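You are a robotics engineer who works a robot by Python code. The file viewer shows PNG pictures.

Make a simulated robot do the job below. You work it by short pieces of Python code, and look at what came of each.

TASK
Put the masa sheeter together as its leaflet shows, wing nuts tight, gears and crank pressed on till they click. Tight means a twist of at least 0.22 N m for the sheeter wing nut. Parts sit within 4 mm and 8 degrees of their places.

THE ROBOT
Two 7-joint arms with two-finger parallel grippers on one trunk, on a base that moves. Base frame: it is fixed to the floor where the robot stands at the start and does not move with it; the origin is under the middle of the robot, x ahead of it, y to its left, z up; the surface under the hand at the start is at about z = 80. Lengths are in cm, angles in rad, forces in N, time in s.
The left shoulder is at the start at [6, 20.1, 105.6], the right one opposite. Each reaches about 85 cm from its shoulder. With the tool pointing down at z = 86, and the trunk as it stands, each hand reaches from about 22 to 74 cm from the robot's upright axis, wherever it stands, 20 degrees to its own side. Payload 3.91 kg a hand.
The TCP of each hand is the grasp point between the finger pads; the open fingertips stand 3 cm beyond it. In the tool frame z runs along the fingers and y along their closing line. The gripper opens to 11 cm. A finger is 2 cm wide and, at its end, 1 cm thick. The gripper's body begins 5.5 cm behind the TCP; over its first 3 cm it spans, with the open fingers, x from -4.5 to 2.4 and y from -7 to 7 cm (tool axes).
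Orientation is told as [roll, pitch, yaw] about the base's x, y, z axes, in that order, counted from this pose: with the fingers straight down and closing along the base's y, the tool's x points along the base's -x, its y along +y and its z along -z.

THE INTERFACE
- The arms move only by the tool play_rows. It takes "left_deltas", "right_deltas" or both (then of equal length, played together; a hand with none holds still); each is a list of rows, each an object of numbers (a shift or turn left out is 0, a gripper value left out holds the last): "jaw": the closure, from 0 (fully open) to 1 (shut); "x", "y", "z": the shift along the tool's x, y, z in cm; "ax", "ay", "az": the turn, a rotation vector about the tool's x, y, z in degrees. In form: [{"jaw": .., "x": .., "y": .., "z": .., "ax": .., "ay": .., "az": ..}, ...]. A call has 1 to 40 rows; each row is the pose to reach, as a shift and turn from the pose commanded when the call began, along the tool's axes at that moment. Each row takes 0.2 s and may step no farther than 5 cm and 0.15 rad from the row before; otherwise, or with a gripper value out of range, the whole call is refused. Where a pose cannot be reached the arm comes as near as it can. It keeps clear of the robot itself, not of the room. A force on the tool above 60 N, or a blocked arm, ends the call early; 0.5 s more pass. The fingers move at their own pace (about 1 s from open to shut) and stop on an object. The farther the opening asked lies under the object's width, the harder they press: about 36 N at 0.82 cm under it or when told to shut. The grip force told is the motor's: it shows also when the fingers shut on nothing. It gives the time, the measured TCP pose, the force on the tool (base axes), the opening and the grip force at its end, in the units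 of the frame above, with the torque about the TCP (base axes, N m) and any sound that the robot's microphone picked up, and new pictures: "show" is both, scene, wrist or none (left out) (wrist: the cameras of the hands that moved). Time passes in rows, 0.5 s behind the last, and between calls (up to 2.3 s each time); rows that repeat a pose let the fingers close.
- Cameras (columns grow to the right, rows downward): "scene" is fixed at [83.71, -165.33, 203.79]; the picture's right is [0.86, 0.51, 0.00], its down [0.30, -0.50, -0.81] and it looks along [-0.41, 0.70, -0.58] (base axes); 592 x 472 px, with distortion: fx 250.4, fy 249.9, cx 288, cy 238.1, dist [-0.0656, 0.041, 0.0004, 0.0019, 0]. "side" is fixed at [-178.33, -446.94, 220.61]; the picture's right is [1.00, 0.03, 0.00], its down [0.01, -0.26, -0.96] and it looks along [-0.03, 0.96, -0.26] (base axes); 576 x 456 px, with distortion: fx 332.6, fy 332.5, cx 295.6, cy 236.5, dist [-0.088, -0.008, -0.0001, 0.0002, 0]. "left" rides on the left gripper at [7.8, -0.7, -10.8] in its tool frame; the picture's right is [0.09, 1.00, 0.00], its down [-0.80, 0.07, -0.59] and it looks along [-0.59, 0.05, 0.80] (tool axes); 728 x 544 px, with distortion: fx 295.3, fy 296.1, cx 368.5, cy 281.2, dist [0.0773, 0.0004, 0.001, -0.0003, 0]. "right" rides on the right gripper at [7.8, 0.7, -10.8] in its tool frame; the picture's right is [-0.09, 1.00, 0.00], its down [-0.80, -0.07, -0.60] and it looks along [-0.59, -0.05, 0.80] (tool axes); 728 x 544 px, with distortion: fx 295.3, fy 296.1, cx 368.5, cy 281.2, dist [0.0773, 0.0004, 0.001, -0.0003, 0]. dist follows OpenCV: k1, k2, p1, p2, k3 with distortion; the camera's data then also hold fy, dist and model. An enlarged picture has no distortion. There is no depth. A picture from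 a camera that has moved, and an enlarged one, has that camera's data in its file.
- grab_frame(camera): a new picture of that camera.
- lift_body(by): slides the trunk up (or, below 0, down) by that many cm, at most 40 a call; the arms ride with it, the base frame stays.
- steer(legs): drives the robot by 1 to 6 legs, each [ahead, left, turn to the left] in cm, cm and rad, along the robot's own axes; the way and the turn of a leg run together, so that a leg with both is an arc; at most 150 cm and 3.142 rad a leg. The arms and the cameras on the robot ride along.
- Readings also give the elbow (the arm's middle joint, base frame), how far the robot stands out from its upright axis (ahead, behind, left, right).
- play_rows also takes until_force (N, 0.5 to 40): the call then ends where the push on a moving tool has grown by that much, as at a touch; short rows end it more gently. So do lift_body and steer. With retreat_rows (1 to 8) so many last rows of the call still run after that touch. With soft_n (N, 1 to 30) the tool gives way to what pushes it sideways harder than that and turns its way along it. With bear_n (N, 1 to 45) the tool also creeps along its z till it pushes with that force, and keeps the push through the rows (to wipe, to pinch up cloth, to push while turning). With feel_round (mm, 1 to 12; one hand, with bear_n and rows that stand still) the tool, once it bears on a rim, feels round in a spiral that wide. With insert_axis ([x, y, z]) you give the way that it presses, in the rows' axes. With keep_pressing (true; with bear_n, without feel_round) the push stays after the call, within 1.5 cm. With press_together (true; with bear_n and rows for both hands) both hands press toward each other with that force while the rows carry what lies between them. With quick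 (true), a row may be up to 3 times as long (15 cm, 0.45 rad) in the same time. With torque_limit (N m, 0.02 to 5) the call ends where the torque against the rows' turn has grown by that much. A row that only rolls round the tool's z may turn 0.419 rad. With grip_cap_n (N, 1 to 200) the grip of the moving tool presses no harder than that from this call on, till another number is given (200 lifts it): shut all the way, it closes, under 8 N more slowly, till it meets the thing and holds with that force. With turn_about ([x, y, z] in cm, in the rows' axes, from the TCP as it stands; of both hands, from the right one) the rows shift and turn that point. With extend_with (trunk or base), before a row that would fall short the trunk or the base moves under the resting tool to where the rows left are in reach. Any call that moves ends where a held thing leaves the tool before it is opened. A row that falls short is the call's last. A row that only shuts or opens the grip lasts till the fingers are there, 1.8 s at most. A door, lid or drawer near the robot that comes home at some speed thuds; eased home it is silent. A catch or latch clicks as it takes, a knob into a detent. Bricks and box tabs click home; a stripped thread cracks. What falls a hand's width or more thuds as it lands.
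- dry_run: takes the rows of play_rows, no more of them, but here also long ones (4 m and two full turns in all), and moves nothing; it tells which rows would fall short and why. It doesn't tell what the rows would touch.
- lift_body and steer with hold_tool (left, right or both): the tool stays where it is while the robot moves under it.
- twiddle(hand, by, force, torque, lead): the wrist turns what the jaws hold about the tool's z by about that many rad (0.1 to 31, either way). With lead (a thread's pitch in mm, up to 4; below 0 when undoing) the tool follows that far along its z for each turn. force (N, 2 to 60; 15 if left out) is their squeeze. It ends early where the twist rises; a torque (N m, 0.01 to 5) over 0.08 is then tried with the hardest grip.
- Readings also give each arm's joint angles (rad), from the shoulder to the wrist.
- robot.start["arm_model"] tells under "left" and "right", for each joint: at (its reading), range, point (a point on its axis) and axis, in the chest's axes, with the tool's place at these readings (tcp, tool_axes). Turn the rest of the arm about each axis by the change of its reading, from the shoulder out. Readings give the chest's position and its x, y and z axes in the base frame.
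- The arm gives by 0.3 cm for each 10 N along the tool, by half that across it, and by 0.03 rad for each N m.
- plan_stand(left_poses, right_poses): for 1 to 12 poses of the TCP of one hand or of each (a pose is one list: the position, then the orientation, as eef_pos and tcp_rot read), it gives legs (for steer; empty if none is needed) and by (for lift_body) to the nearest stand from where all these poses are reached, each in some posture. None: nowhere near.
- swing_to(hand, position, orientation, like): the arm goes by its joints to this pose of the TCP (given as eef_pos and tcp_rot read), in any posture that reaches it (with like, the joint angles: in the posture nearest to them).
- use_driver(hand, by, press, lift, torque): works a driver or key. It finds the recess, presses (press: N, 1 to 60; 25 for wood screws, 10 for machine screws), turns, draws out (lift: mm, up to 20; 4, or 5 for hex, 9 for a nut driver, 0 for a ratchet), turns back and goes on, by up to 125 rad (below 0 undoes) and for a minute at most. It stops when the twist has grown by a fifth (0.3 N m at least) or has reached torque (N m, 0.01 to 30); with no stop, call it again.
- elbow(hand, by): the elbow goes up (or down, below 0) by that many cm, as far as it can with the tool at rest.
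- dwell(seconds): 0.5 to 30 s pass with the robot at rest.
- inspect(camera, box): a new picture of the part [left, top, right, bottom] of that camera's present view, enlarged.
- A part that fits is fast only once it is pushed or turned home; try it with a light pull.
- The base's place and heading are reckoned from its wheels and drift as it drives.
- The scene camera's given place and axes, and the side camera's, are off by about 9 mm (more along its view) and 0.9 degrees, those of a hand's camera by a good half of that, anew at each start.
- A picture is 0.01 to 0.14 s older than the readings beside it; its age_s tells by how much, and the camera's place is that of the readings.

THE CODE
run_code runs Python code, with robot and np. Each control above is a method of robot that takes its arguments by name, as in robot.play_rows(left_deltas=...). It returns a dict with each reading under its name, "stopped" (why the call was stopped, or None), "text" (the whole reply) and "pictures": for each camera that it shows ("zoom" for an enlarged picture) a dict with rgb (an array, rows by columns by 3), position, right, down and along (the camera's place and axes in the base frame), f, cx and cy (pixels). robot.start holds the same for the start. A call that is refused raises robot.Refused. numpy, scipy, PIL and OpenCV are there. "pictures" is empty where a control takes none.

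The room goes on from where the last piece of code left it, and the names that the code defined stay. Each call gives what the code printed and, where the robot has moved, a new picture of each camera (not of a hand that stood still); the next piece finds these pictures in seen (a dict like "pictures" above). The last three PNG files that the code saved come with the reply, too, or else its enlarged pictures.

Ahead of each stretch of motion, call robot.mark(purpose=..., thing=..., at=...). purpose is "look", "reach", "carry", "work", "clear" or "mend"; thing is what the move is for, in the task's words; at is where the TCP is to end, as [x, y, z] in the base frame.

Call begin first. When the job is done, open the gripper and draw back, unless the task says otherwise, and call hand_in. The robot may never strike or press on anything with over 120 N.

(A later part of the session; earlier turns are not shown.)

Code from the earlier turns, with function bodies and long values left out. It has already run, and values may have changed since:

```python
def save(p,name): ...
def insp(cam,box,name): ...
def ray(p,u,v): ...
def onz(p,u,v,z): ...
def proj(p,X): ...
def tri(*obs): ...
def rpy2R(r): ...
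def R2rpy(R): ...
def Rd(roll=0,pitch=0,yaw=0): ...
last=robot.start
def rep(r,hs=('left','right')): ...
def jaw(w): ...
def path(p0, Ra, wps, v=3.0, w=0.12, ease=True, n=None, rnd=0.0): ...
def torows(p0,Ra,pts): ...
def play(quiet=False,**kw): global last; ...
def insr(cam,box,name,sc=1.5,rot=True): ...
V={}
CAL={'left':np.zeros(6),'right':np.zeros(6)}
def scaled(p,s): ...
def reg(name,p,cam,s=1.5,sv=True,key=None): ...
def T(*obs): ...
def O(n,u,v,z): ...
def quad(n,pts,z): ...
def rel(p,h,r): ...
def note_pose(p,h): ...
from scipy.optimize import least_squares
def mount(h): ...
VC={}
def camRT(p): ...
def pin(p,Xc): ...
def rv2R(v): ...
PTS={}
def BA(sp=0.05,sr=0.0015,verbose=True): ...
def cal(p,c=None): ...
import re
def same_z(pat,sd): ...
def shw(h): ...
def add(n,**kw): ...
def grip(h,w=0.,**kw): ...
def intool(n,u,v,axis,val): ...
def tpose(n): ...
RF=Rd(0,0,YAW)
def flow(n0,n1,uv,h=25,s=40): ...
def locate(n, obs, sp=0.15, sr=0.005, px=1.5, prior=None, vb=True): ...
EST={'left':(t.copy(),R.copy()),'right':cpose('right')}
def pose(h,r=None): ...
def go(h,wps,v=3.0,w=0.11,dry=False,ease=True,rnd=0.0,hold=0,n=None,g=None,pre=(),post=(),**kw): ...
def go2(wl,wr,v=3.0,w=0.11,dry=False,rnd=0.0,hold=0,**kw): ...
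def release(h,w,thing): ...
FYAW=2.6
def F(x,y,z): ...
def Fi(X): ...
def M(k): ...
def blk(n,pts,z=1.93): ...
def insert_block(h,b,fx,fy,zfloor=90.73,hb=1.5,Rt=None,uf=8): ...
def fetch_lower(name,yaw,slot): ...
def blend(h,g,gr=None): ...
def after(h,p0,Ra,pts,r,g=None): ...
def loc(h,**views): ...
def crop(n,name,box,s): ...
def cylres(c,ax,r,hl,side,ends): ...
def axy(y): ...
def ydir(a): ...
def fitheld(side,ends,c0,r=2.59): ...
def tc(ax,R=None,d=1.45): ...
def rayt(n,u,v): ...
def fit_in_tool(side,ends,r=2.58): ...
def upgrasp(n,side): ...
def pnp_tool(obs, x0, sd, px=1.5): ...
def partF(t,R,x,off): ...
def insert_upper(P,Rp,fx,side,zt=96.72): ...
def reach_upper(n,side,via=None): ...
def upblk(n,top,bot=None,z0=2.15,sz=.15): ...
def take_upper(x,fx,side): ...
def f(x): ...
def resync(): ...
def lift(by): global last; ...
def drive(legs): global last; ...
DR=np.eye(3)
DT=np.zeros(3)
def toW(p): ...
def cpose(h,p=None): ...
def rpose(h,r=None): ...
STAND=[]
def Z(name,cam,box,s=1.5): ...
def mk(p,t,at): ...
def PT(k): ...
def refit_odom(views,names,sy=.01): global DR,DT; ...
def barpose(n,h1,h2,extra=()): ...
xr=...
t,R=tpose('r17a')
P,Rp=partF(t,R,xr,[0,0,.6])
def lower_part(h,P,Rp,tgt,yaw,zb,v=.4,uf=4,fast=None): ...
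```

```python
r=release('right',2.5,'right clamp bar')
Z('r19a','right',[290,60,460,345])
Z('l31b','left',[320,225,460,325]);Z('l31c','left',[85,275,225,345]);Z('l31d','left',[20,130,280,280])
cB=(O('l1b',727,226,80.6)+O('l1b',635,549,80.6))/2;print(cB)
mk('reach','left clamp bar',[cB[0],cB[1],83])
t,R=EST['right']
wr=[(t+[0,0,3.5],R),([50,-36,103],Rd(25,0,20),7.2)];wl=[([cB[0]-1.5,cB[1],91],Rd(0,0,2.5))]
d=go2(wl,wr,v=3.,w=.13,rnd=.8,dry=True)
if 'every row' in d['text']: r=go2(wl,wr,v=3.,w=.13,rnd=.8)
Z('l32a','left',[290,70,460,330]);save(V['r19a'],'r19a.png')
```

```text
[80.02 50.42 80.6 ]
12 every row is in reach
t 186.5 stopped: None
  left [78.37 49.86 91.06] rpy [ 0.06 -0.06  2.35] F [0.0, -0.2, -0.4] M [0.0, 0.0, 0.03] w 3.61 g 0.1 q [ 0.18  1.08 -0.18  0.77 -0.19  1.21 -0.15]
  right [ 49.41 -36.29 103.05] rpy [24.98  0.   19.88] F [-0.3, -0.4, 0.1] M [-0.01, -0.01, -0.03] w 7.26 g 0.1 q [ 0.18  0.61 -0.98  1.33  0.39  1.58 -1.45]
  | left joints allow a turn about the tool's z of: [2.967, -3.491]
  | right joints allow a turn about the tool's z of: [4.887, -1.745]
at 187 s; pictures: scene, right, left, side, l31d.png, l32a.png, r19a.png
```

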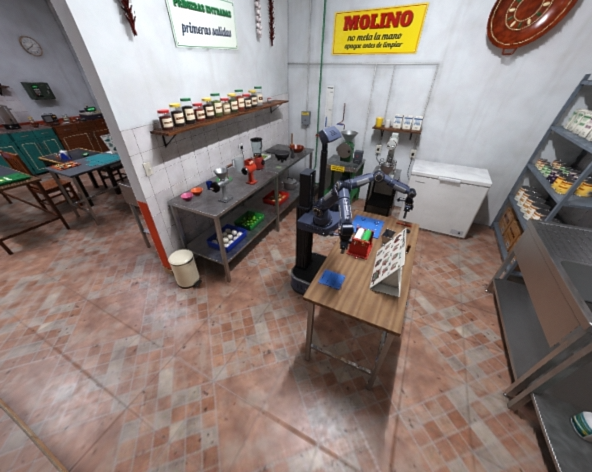

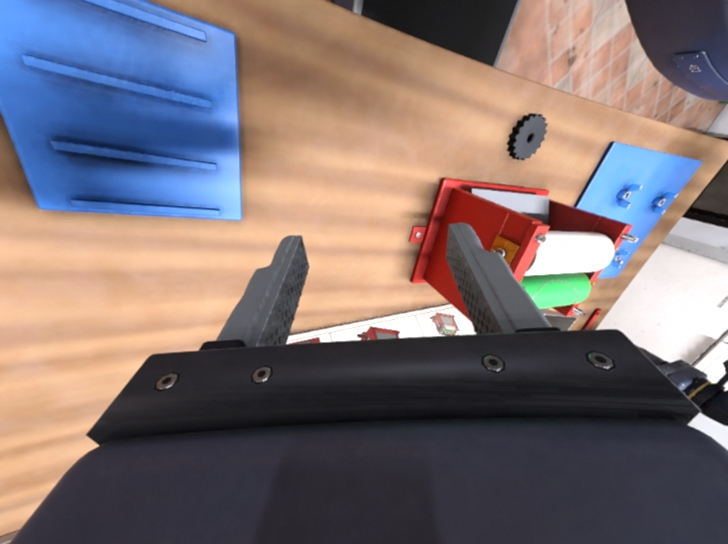

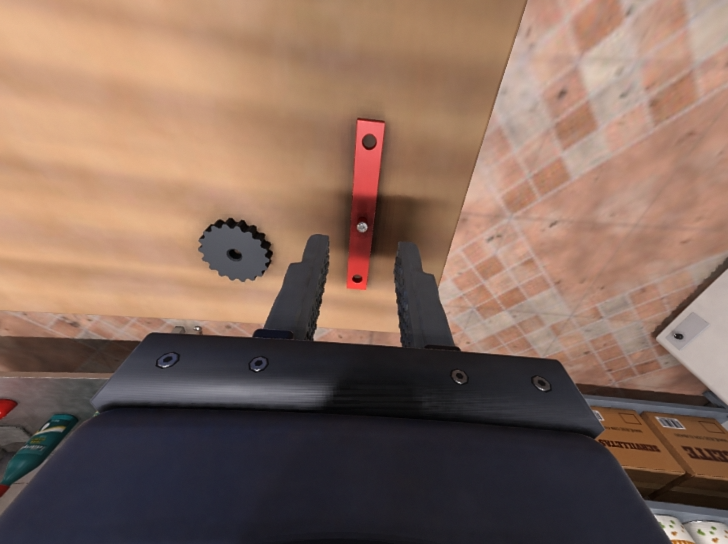

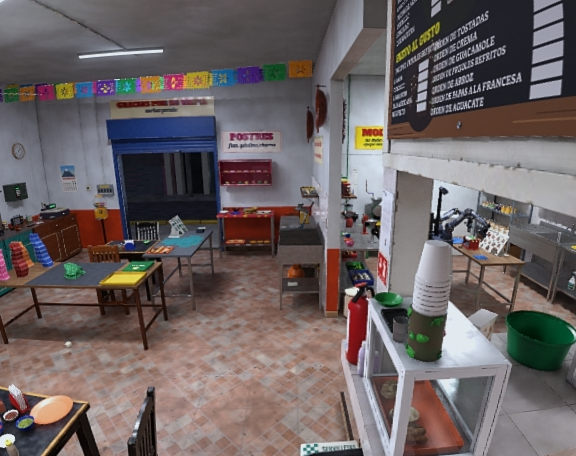

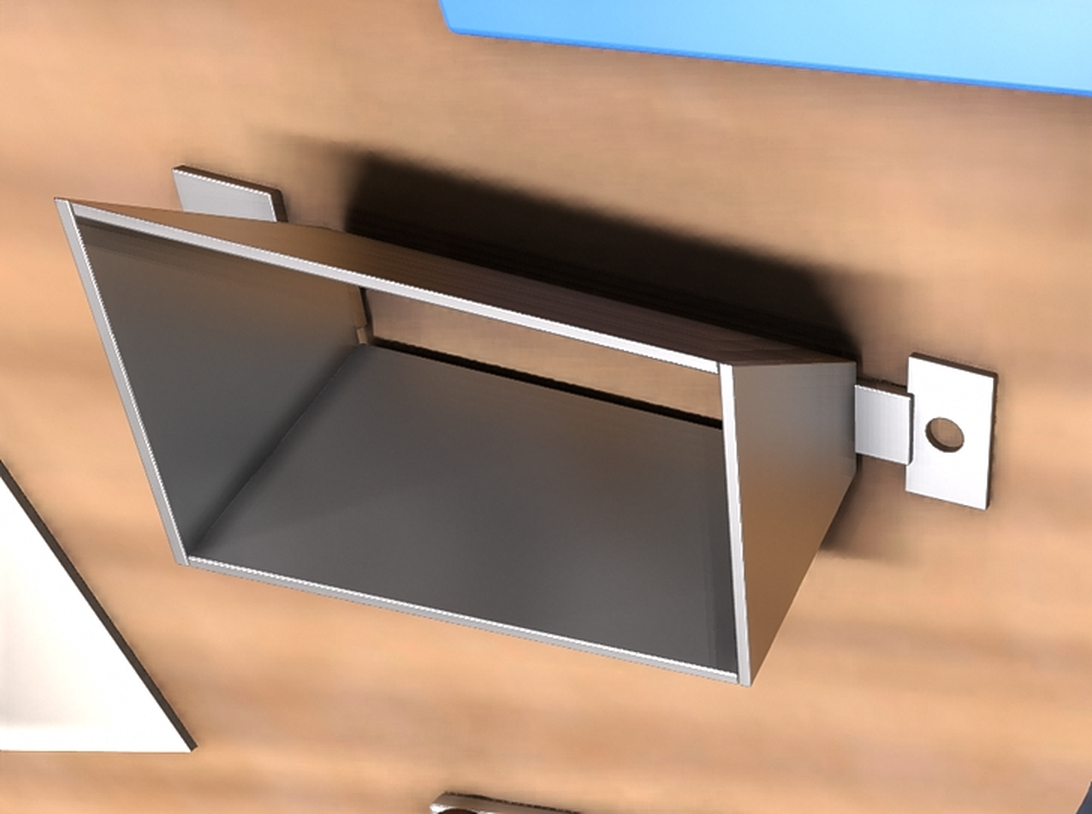

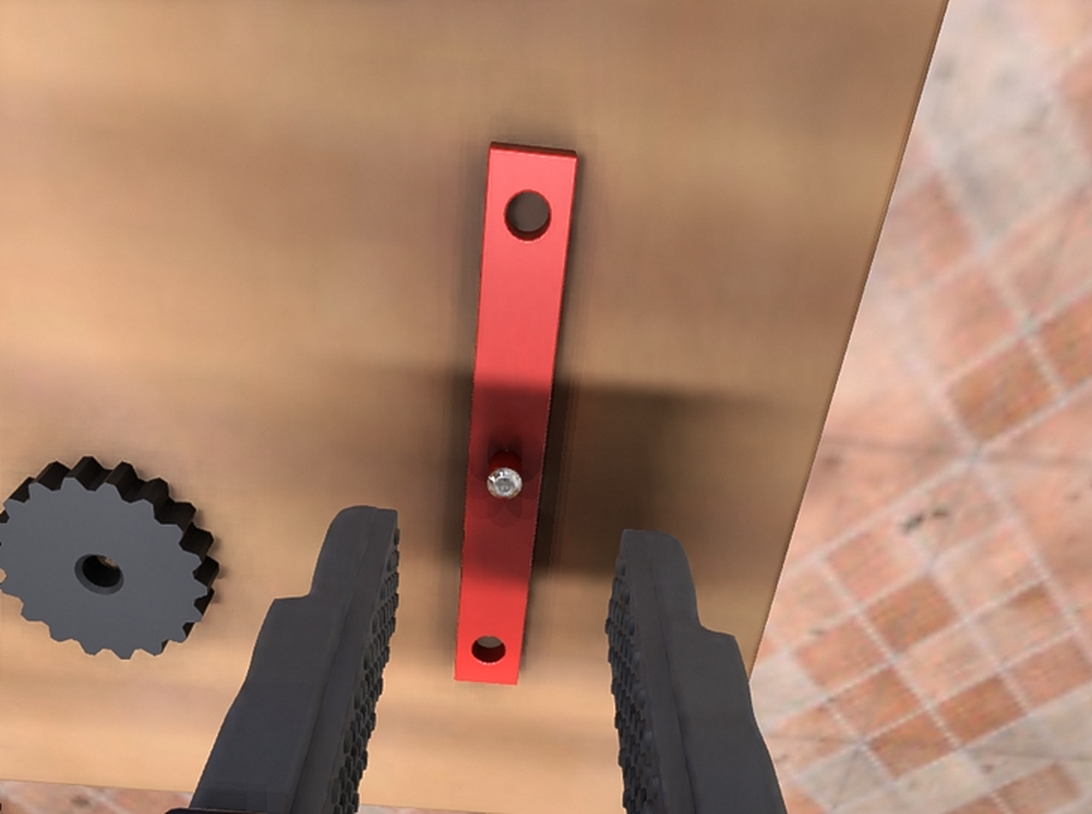

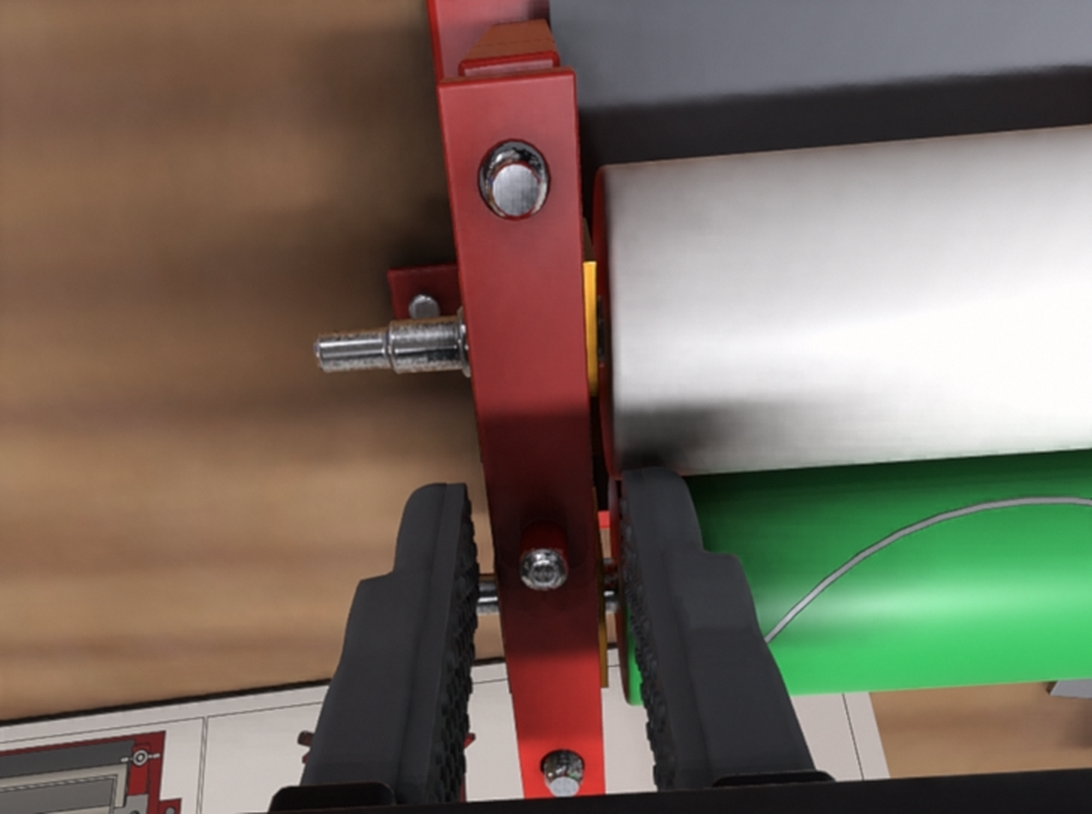

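```python
a=O('l32a',528,215,80.62);b=O('l32a',488,650,80.62);cB=(a+b)/2;yB=np.degrees(np.arctan2(*(b-a)[1::-1]));print(cB,yB,np.linalg.norm(b-a))
Z('l32b','left',[180,205,290,295]);print('gear2',O('l32a',99,574,81.2))
Z('r20a','right',[490,195,650,330])
EST['left']=(tpose('l32a')[0],EST['left'][1]);Rb=Rd(0,0,yB)
r=go('left',[([cB[0],cB[1],87],Rb),([cB[0],cB[1],83.7],Rb)],v=2.2,rnd=.7,quiet=True)
t,R=EST['left']
r=go('left',[([t[0],t[1],82.6],R)],v=.25,ease=False,until_force=3)
r=grip('left',0,grip_cap_n=200);assert 1.6<r['left_gripper_width']<1.85
mk('carry','left clamp bar',F(0,8.5,97));t,R=EST['left']
r=go('left',[(t+[-.5,-.5,5],R),([68,32,99],RF),(F(0,10,101),RF),(F(0,8.5,100.2),RF)],v=3.,rnd=.8)
Z('l33a','left',[290,60,460,345]);Z('l33b','left',[300,20,440,180]);Z('l33c','left',[0,120,200,320])
```

```text
[80.   50.27 80.62] 2.258463202367864 11.23607643075562
gear2 [84.2  40.34 81.2 ]
t 189.8 stopped: stopped in row 5 (left hand): the force on the tool changed by as much as was asked; the commanded pose now lies on the row's line, as far along as the tool got
  left [79.81 49.95 82.98] rpy [ 0.06 -0.06  2.35] F [0.6, 0.6, -0.5] M [-0.03, -0.03, 0.0] w 3.61 g 0.0 q [ 0.23  1.28 -0.17  0.61 -0.18  1.16 -0.16]
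  | left joints allow a turn about the tool's z of: [2.967, -3.316]
  | stopped in row 5 (left hand): the force on the tool changed by as much as was asked; the commanded pose now lies on the row's line, as far along as the tool got
  est [79.96 50.44 82.96] [0.02 0.01 2.34]
t 190.6 stopped: None
  left [79.81 49.85 82.99] rpy [ 0.06 -0.06  2.35] F [0.9, 0.0, 0.3] M [-0.02, -0.06, -0.03] w 1.72 g 36.4 q [ 0.23  1.28 -0.17  0.6  -0.18  1.16 -0.17]
  | left joints allow a turn about the tool's z of: [2.967, -3.316]
t 195.4 stopped: None
  left [ 54.76   3.9  100.21] rpy [ 0.17 -0.06  2.35] F [-1.0, 0.3, -1.2] M [-0.02, 0.0, 0.01] w 1.72 g 35.9 q [-0.83  0.84 -0.14  1.53 -0.19  1.02  0.89]
  | left joints allow a turn about the tool's z of: [4.538, -2.967]
  est [ 55.01   4.34 100.23] [ 0.03 -0.    2.58]
at 195 s; pictures: scene, left, side, l33a.png, l33b.png, l33c.png
```

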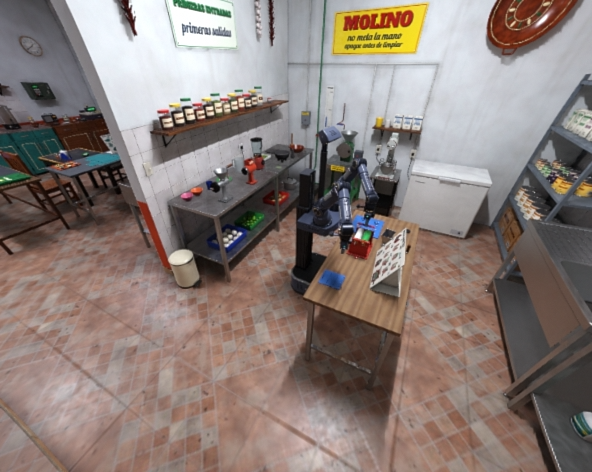

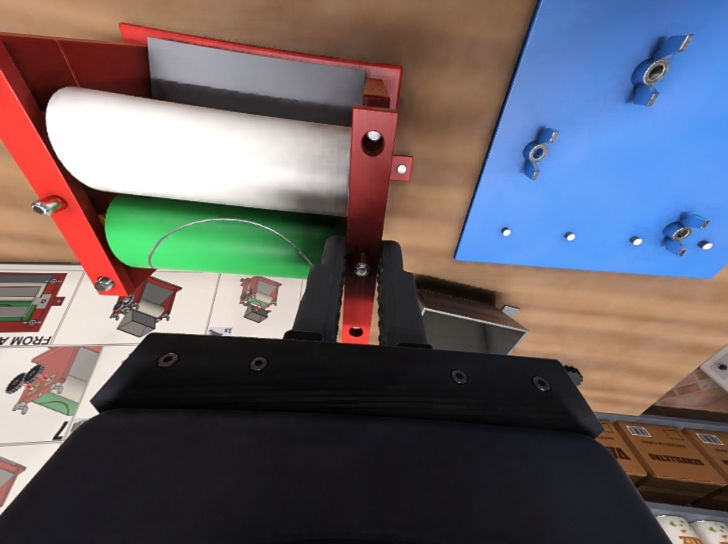

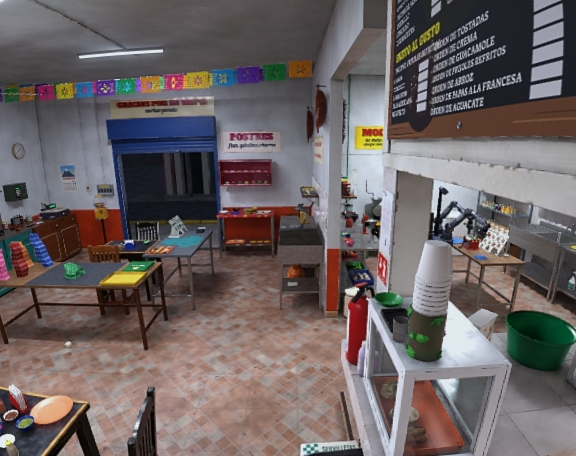

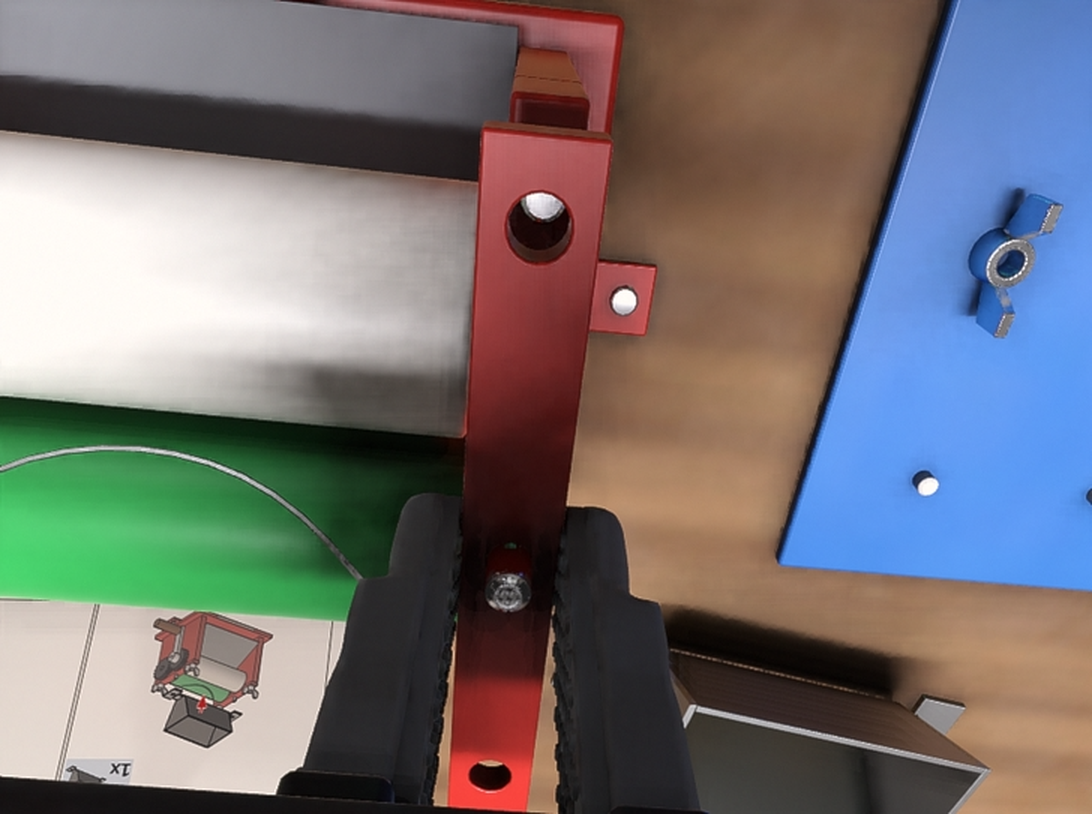

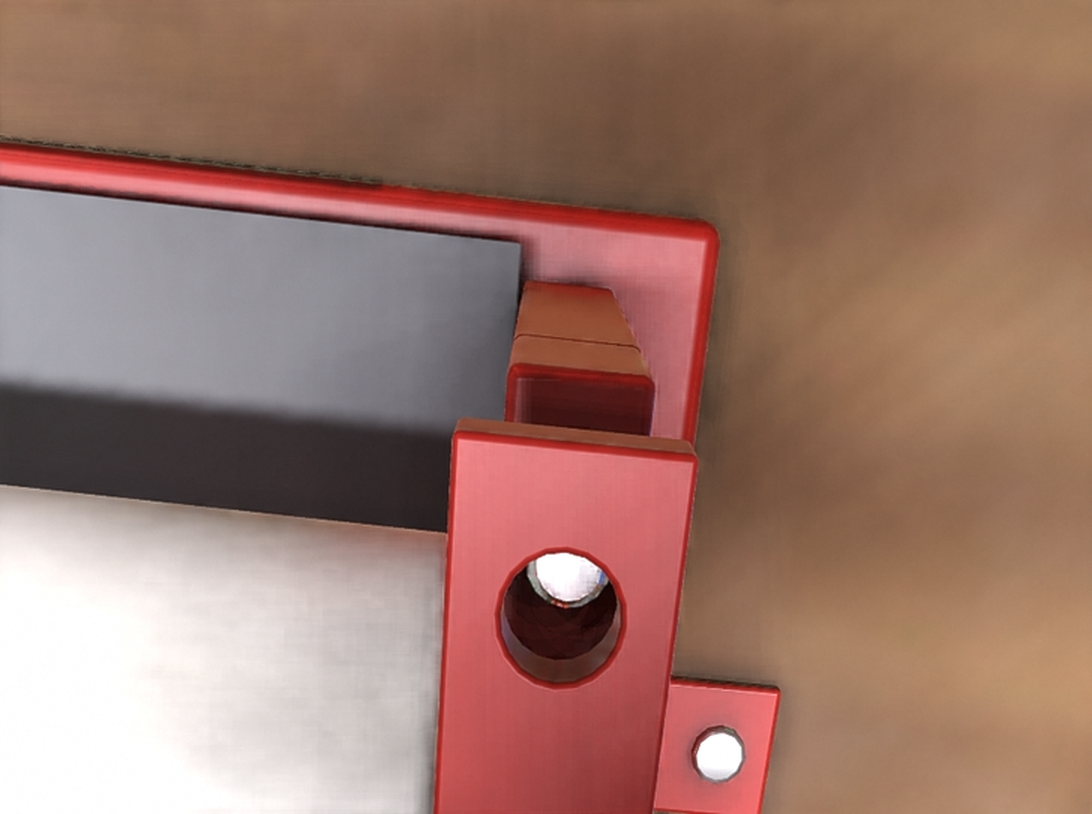

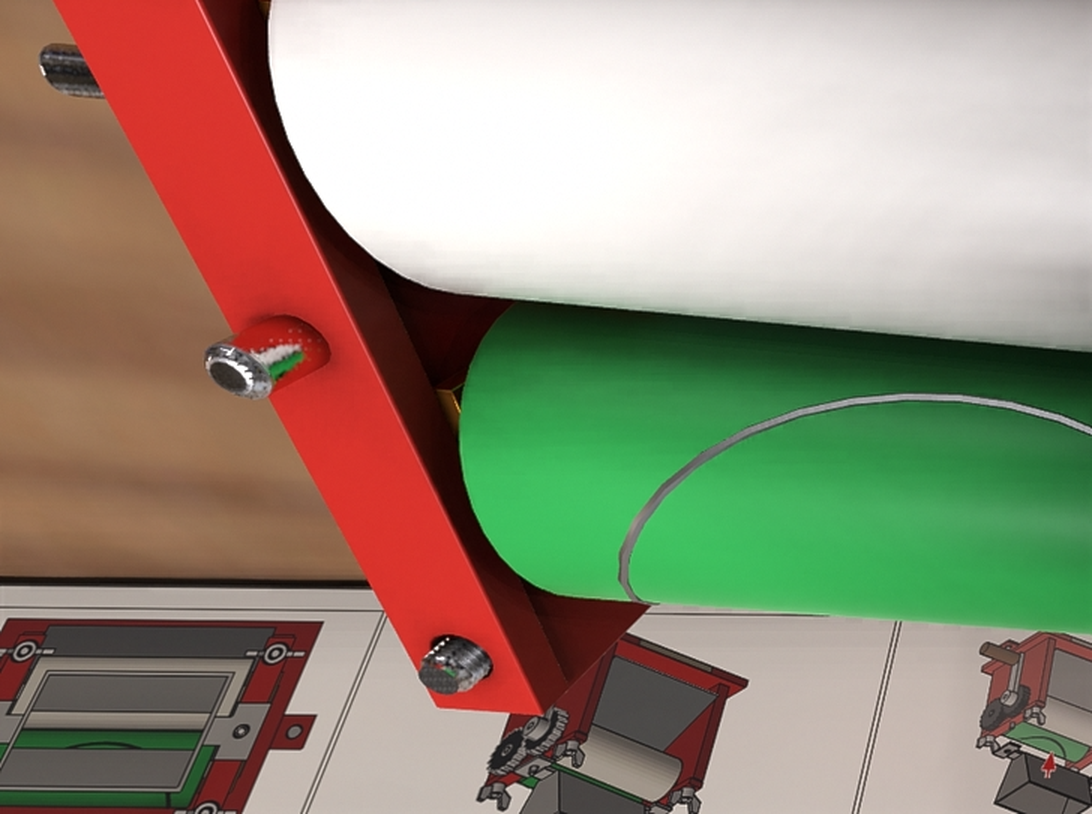

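```python
t,R=loc('left',l33b=dict(Li1=(512,367),Lo1=(651,380),chLF=(521,241),bolt=(719,755),sLF=(568,567)),l33a=dict(nut2=(1011,263),peg1=(928,487),matFR=(783,565)),l33c=dict(sRB=(439,679)))
xl=barpose('l33a',(539,228),(490,776),[('l33b',(6.75,-.88,0),455,431),('l33b',(6.75,.88,0),696,455),('l33b',(5.63,0,0),562,618)])
P,Rp=partF(t,R,xl,[0,0,.7])
print('right bar top corners',[Fi(O('l33c',*uv,z)) for z in(94.33,94.53) for uv in[(437,707),(541,714)]],'pin',[Fi(O('l33c',228,375,z)) for z in(95.3,95.6,95.9)])
r=lower_part('left',P,Rp,F(0,8.5,0),FYAW,93.7,v=.45)
Z('l34a','left',[290,60,460,345])
```

```text
corr [ 0.01  0.03 -0.04] [-0.01 -0.02  0.09] res px [-0.4  0.4  0.2  2.6  0.8  1.   0.  -1.  -0.1 -3.9  1.  -0.   0.7 -0.8 -2.1 -0.6 -0.5  0.5] 
 tool [ 55.01   4.36 100.24] [0.09 0.01 2.59]
 in frame [ -0.01   8.43 100.24]
part in tool [ 0.16 -0.    2.27] [ 0.01  0.33 -0.3 ] res [ 0.8 -2.7  0.4  0.4 -1.6  2.3  2.   3.2 -0.9 -4.6]
part [-0.18  8.44 97.27] rpy [0.08 0.34 2.89]
right bar top corners [array([ 7.  , -9.64, 94.33]), array([ 6.99, -7.87, 94.33]), array([ 6.82, -9.43, 94.53]), array([ 6.8 , -7.68, 94.53])] pin [array([ 0.25, -9.02, 95.3 ]), array([ 0.08, -8.69, 95.6 ]), array([-0.09, -8.37, 95.9 ])]
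stopped stopped in row 9 (left hand):  tcp z 97.29 part z 94.31 F [-0.7, 0.7, -0.2] M [-0.03, 0.02, 0.01]
at 198 s; pictures: scene, left, side, l34a.png
```

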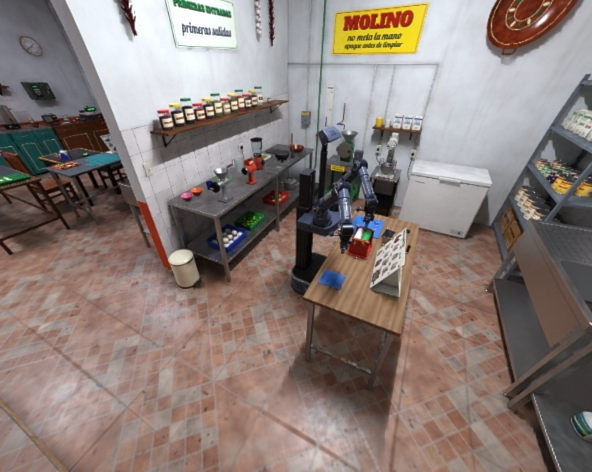

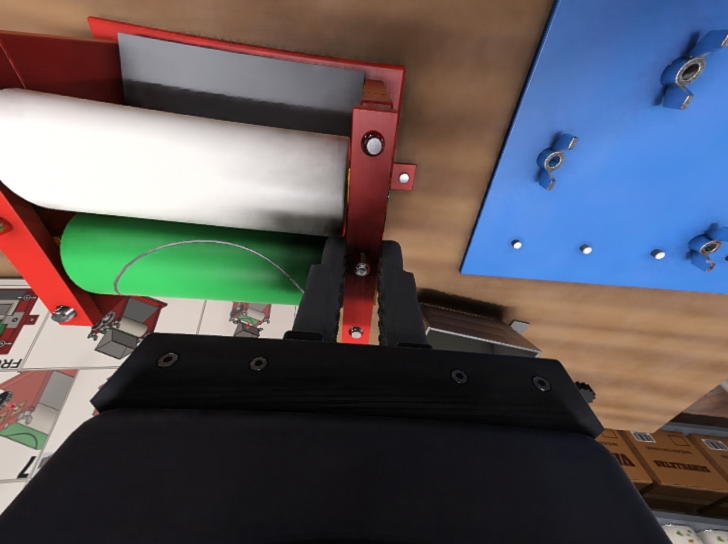

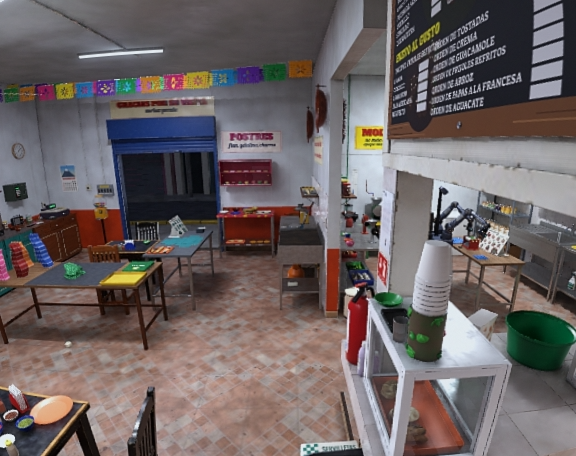

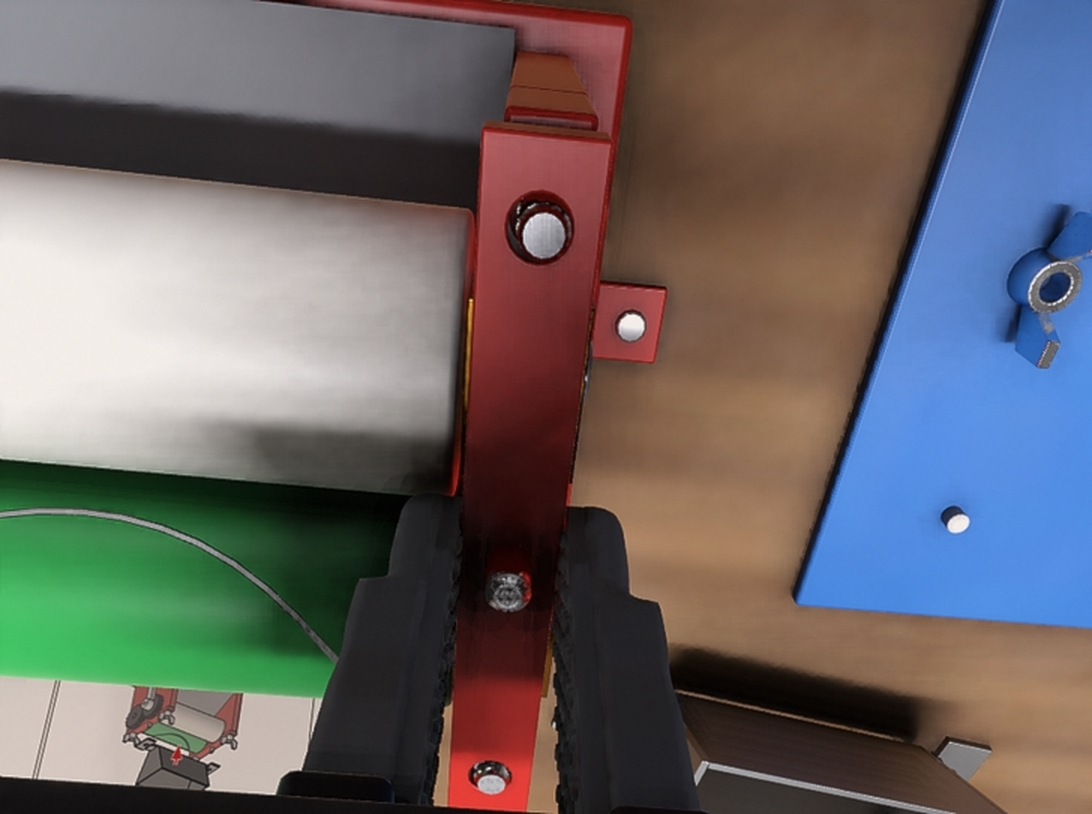

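```python
r=release('left',2.5,'left clamp bar')
t,R=locate('l29b',[('l29b',k,*uv) for k,uv in dict(nut1=(382,169),nut2=(141,398),nut3=(898,252),nut4=(716,675),peg1=(170,660),peg2=(391,680),peg3=(608,699),peg4=(822,716),matFR=(45,757)).items()])
for nm,a,b in[('outer near',(528,135),(385,76)),('inner near',(593,143),(384,116)),('inner far',(789,188),(379,234)),('outer far',(852,197),(378,268))]:
    X,e=T(('l11a',*a),('l29b',*b));print(nm,X-PTS['nut1'],e)
print('hub dia',np.linalg.norm(O('l11a',621,135,81.93)-O('l11a',738,143,81.93)),'bore',np.linalg.norm(O('l11a',644,136,81.93)-O('l11a',715,142,81.93)))
print('wing th',np.linalg.norm(O('l11a',856,181,82.9)-O('l11a',847,214,82.9)))
for k,(a,b) in dict(nut1=((385,76),(378,268)),nut2=((133,335),(133,486)),nut3=((949,170),(886,348)),nut4=((739,634),(714,749))).items():
    A=O('l29b',*a,82.9);B=O('l29b',*b,82.9);print(k,(A+B)/2,PTS[k],np.linalg.norm(A-B),np.degrees(np.arctan2(*(B-A)[1::-1])))
save(V['l21b'],'l21b.png');Z('l34b','left',[520,120,600,200]);Z('r20b','right',[490,195,650,330])
```

```text
corr [0.01 0.02 0.06] [-0.14 -0.09  0.03] res px [ 0.2  0.2  0.3 -0.2  0.5 -0.4 -0.2 -0.5  0.   1.5 -0.   0.2  0.1  0.2 -0.6 -0.3 -0.5 -0.4] 
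 tool [ 49.89  25.95 104.12] [ 0.03 -0.27  2.59]
outer near [-1.98 -0.2   1.27] [0.01 0.01]
inner near [-1.19 -0.11  1.06] [0. 0.]
inner far [1.21 0.1  1.15] [0.01 0.01]
outer far [1.99 0.19 1.06] [0.02 0.02]
hub dia 1.4683343694792128 bore 0.8934227175773831
wing th 0.39247934243819
nut1 [45.38 25.43 82.9 ] [45.36 25.44 81.93] 3.963010776815526 5.441262215063324
nut2 [51.72 19.68 82.9 ] [51.59 19.73 81.93] 3.924043727207499 0.6869568968239445
nut3 [45.4  38.64 82.9 ] [45.35 38.5  81.93] 3.9840230281454434 1.032474976350904
nut4 [57.6  37.72 82.9 ] [57.49 37.57 81.95] 3.972572175304077 6.792302208750814
at 199 s; pictures: scene, left, side, l21b.png, l34b.png, r20b.png
```

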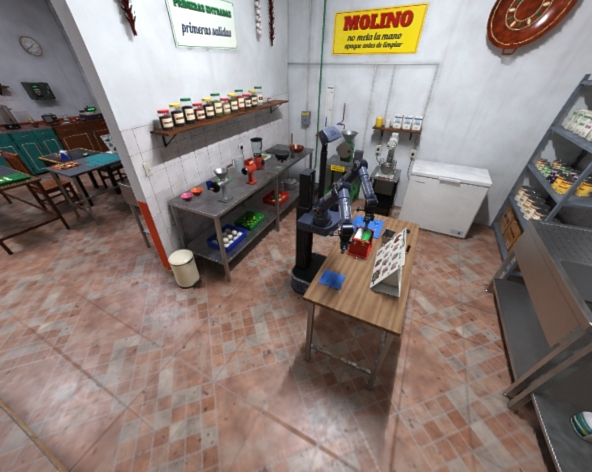

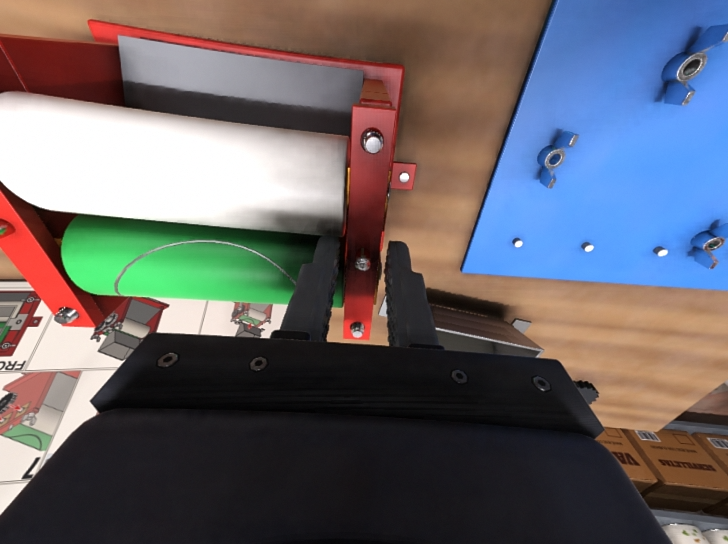

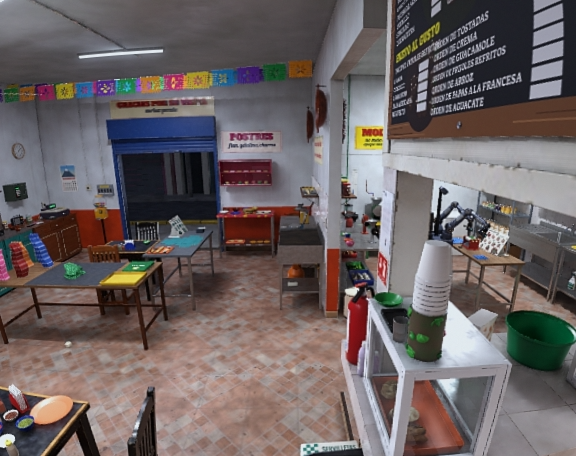

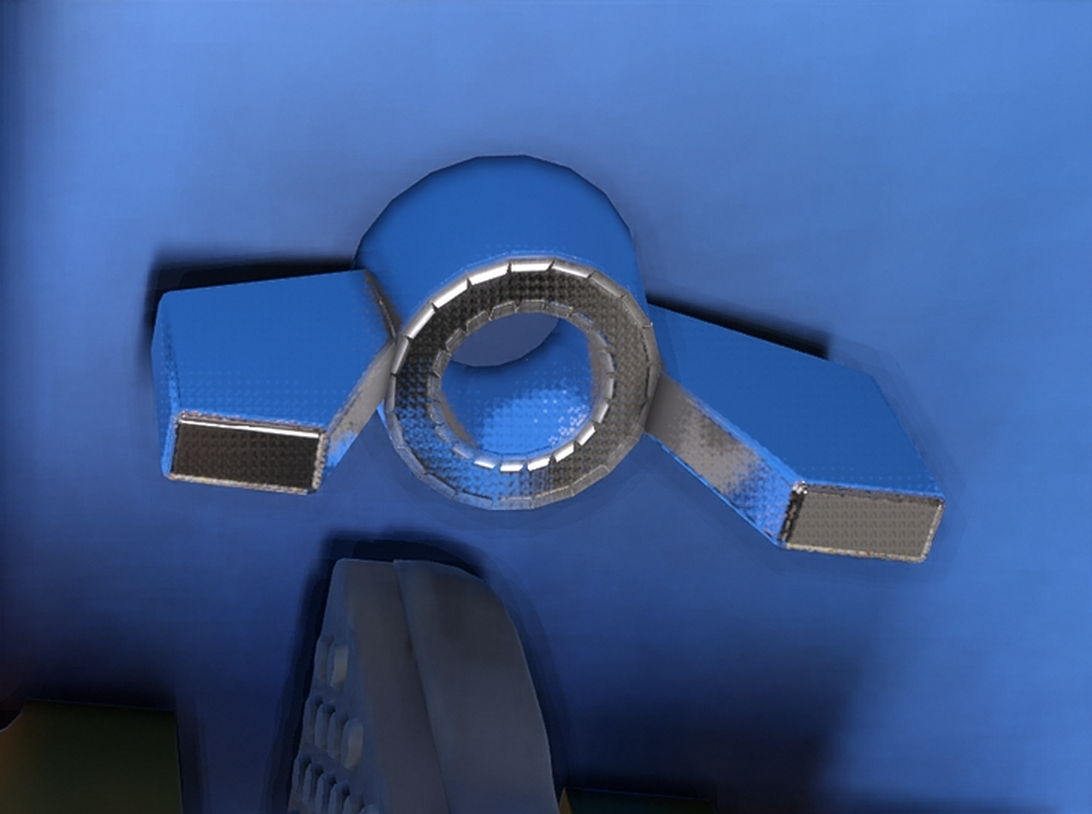

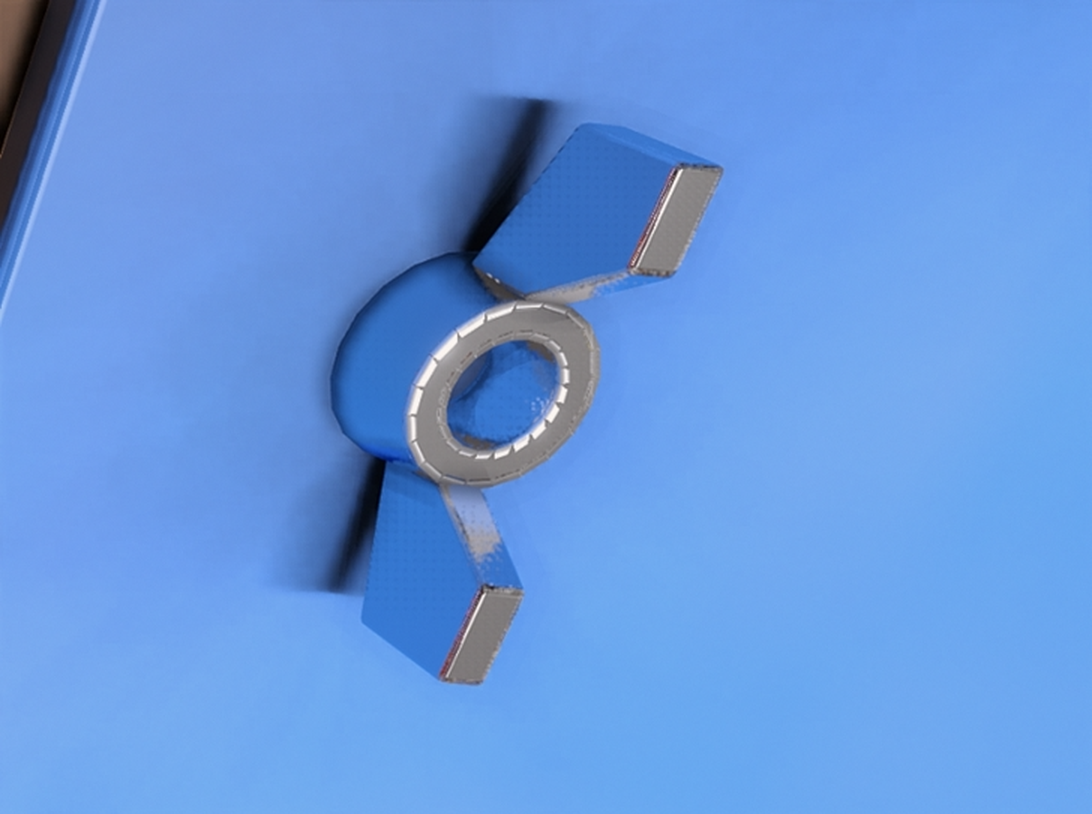

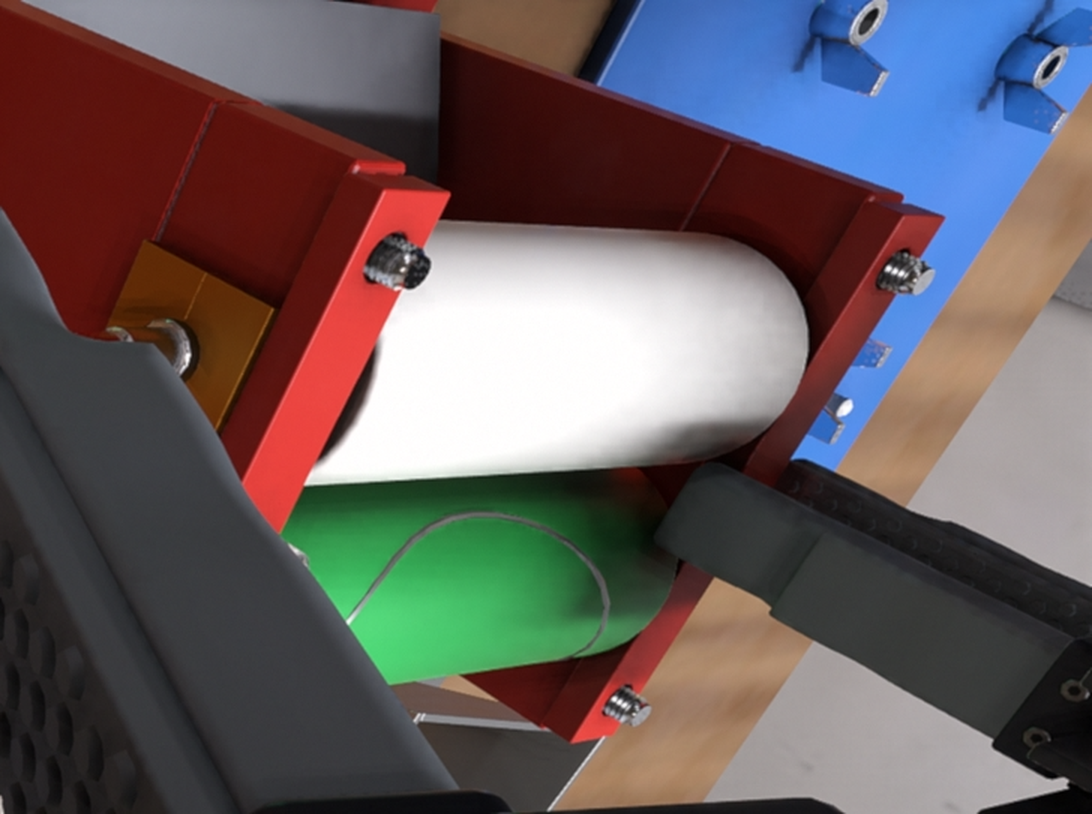

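```python
NUT={'nut1':([45.36,25.44],5.4),'nut2':([51.63,19.71],.7),'nut3':([45.36,38.53],1.0),'nut4':([57.53,37.62],6.8)}
def reach_nut(n,via,yaw0=90):
    c,a=NUT[n];g=np.array([*c,84.7]);Rg=Rd(0,0,a+yaw0);mk('reach','wing nut',g)
    wp=via+[([g[0],g[1],90.5],Rg,5.2),(g,Rg)]
    d=go('left',wp,v=3.2,w=.14,rnd=.7,dry=True);assert 'every row' in d['text']
    return go('left',wp,v=3.2,w=.14,rnd=.7)
t,R=EST['left']
reach_nut('nut2',[(t+[0,0,3],R),([52.5,16,99.5],Rd(0,0,70),5.2)])
Z('l35a','left',[285,200,445,320])
```

```text
17 every row is in reach
t 202.9 stopped: None
  left [51.22 19.49 84.52] rpy [-0.06  0.11 90.41] F [0.1, 0.0, 0.0] M [-0.01, -0.05, 0.0] w 5.24 g 0.0 q [-0.75  0.96 -0.46  2.03  0.17  0.37  1.86]
  | left joints allow a turn about the tool's z of: [6.109, -1.92]
  est [51.52 19.8  84.66] [-0.01  0.02 90.67]
at 203 s; pictures: scene, left, side, l35a.png
```

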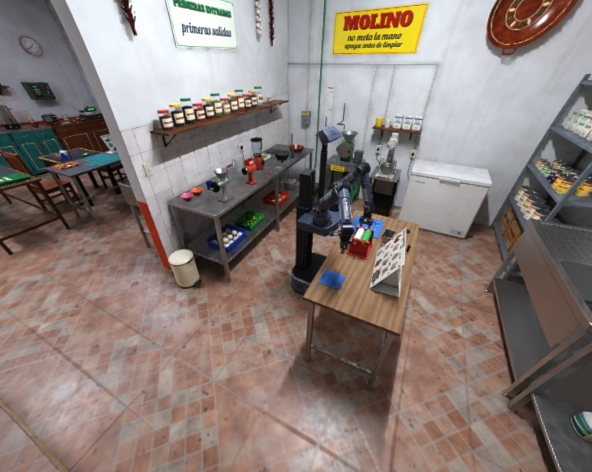

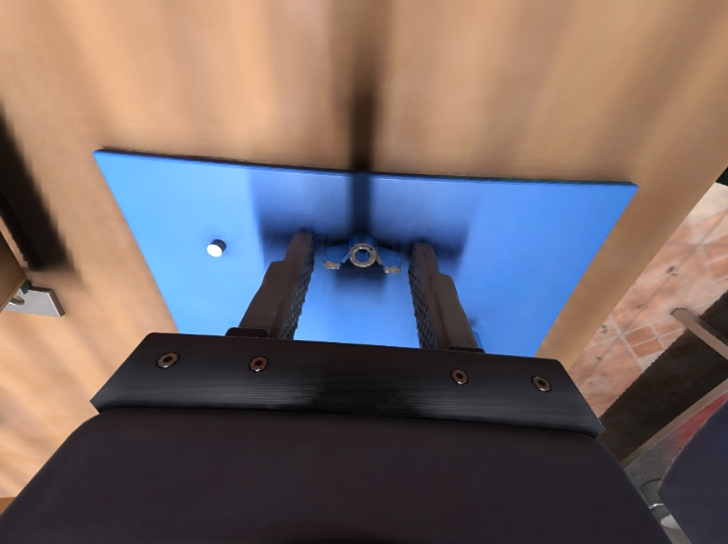

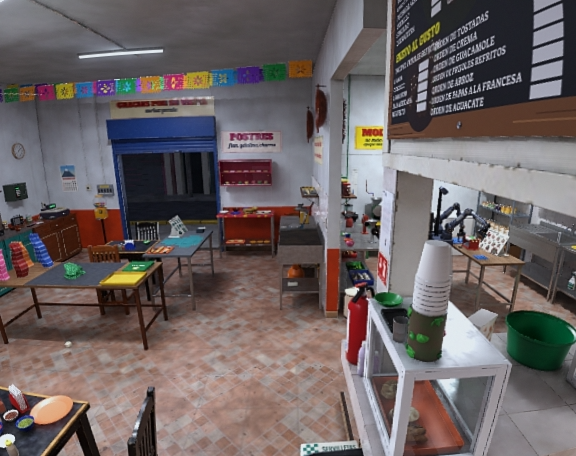

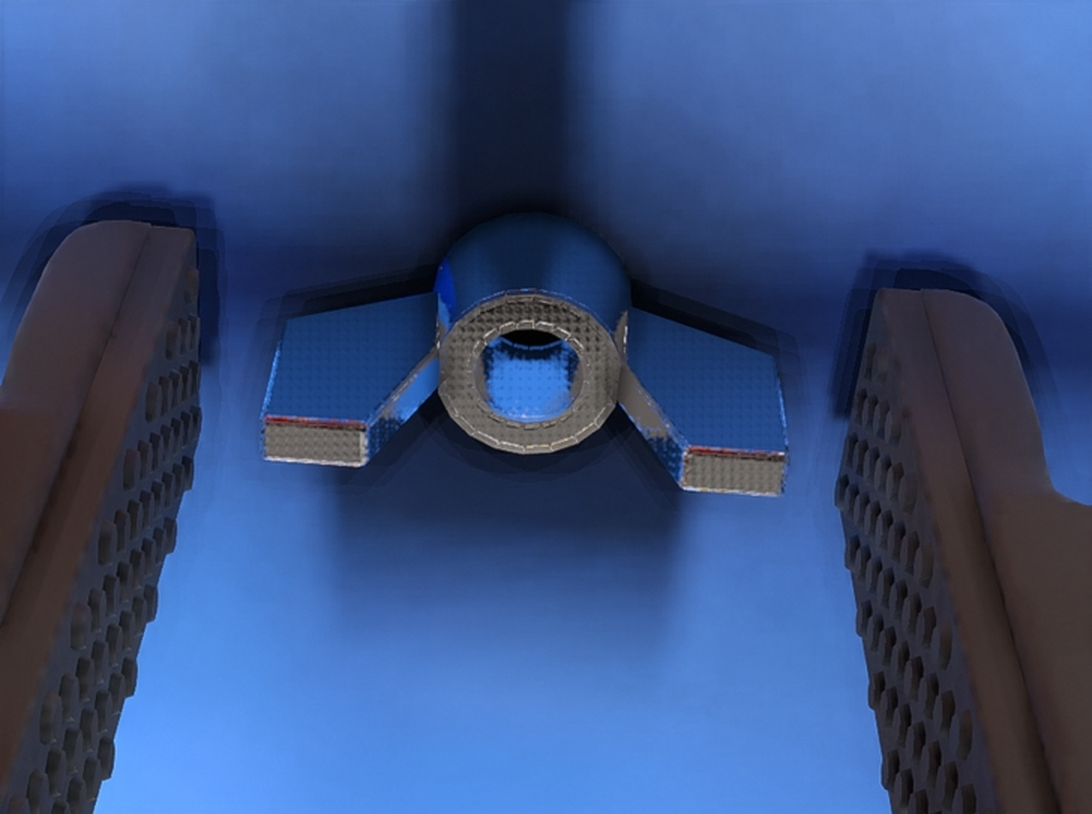

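```python
def nutpose(n,hub,c4,z0=2.75,sz=.15):
    # c4: outer corners of the wing tops: left near, left far, right near, right far
    Pm=[(.2,-2,-1.12),(-.2,-2,-1.12),(.2,2,-1.12),(-.2,2,-1.12)]
    obs=[(n,(0,0,0),*hub)]+[(n,P,*uv) for P,uv in zip(Pm,c4)]
    return pnp_tool(obs,[0,0,z0,0,0,0],[1,1,sz,.02,.01,.2])
x=nutpose('l35a',(529,373),[(263,415),(262,460),(789,451),(783,496)])
```

```text
part in tool [-0.01  0.    2.82] [ 0.21  0.68 -0.77] res [-0.1  2.8 -1.2  0.   0.5 -1.4  1.2  0.6 -0.4 -1.9]
at 203 s; pictures: none, as the robot has not moved
```

```python
def carry_nut(stud,yaw=112,via=None):
    r=grip('left',0,quiet=True);print('w',r['left_gripper_width'],r['left_grasp_force']);assert 3.75<r['left_gripper_width']<4.1
    S=M(stud);hv=np.array([S[0],S[1],99.75]);Rt=Rd(0,0,yaw);mk('carry','wing nut',hv-[0,0,.6]);t,R=EST['left']
    wp=[(t+[0,0,12],R)]+(via or [])+[(hv+[0,1.2,1.6],Rt),(hv,Rt)]
    d=go('left',wp,v=3.,rnd=.8,dry=True);assert 'every row' in d['text']
    return go('left',wp,v=3.,rnd=.8)
t,R=EST['left']
r=carry_nut('sLF',via=[([50.5,13,101.5],Rd(0,0,105))])
Z('l36a','left',[285,190,445,320]);Z('l36b','left',[100,120,400,345]);Z('r21a','right',[570,195,670,275])
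```

```text
w 3.9 36.5
13 every row is in reach
t 207.2 stopped: None
  left [49.31  3.74 99.8 ] rpy [  0.06  -0.17 111.67] F [-1.2, 0.0, -0.1] M [-0.04, 0.03, 0.0] w 3.9 g 36.2 q [-1.26  0.87 -0.62  1.7   0.26  0.95  2.54]
  | left joints allow a turn about the tool's z of: [6.283, -1.047]
  est [49.52  4.13 99.79] [ -0.    -0.02 111.97]
at 207 s; pictures: scene, left, side, l36a.png, l36b.png, r21a.png
```

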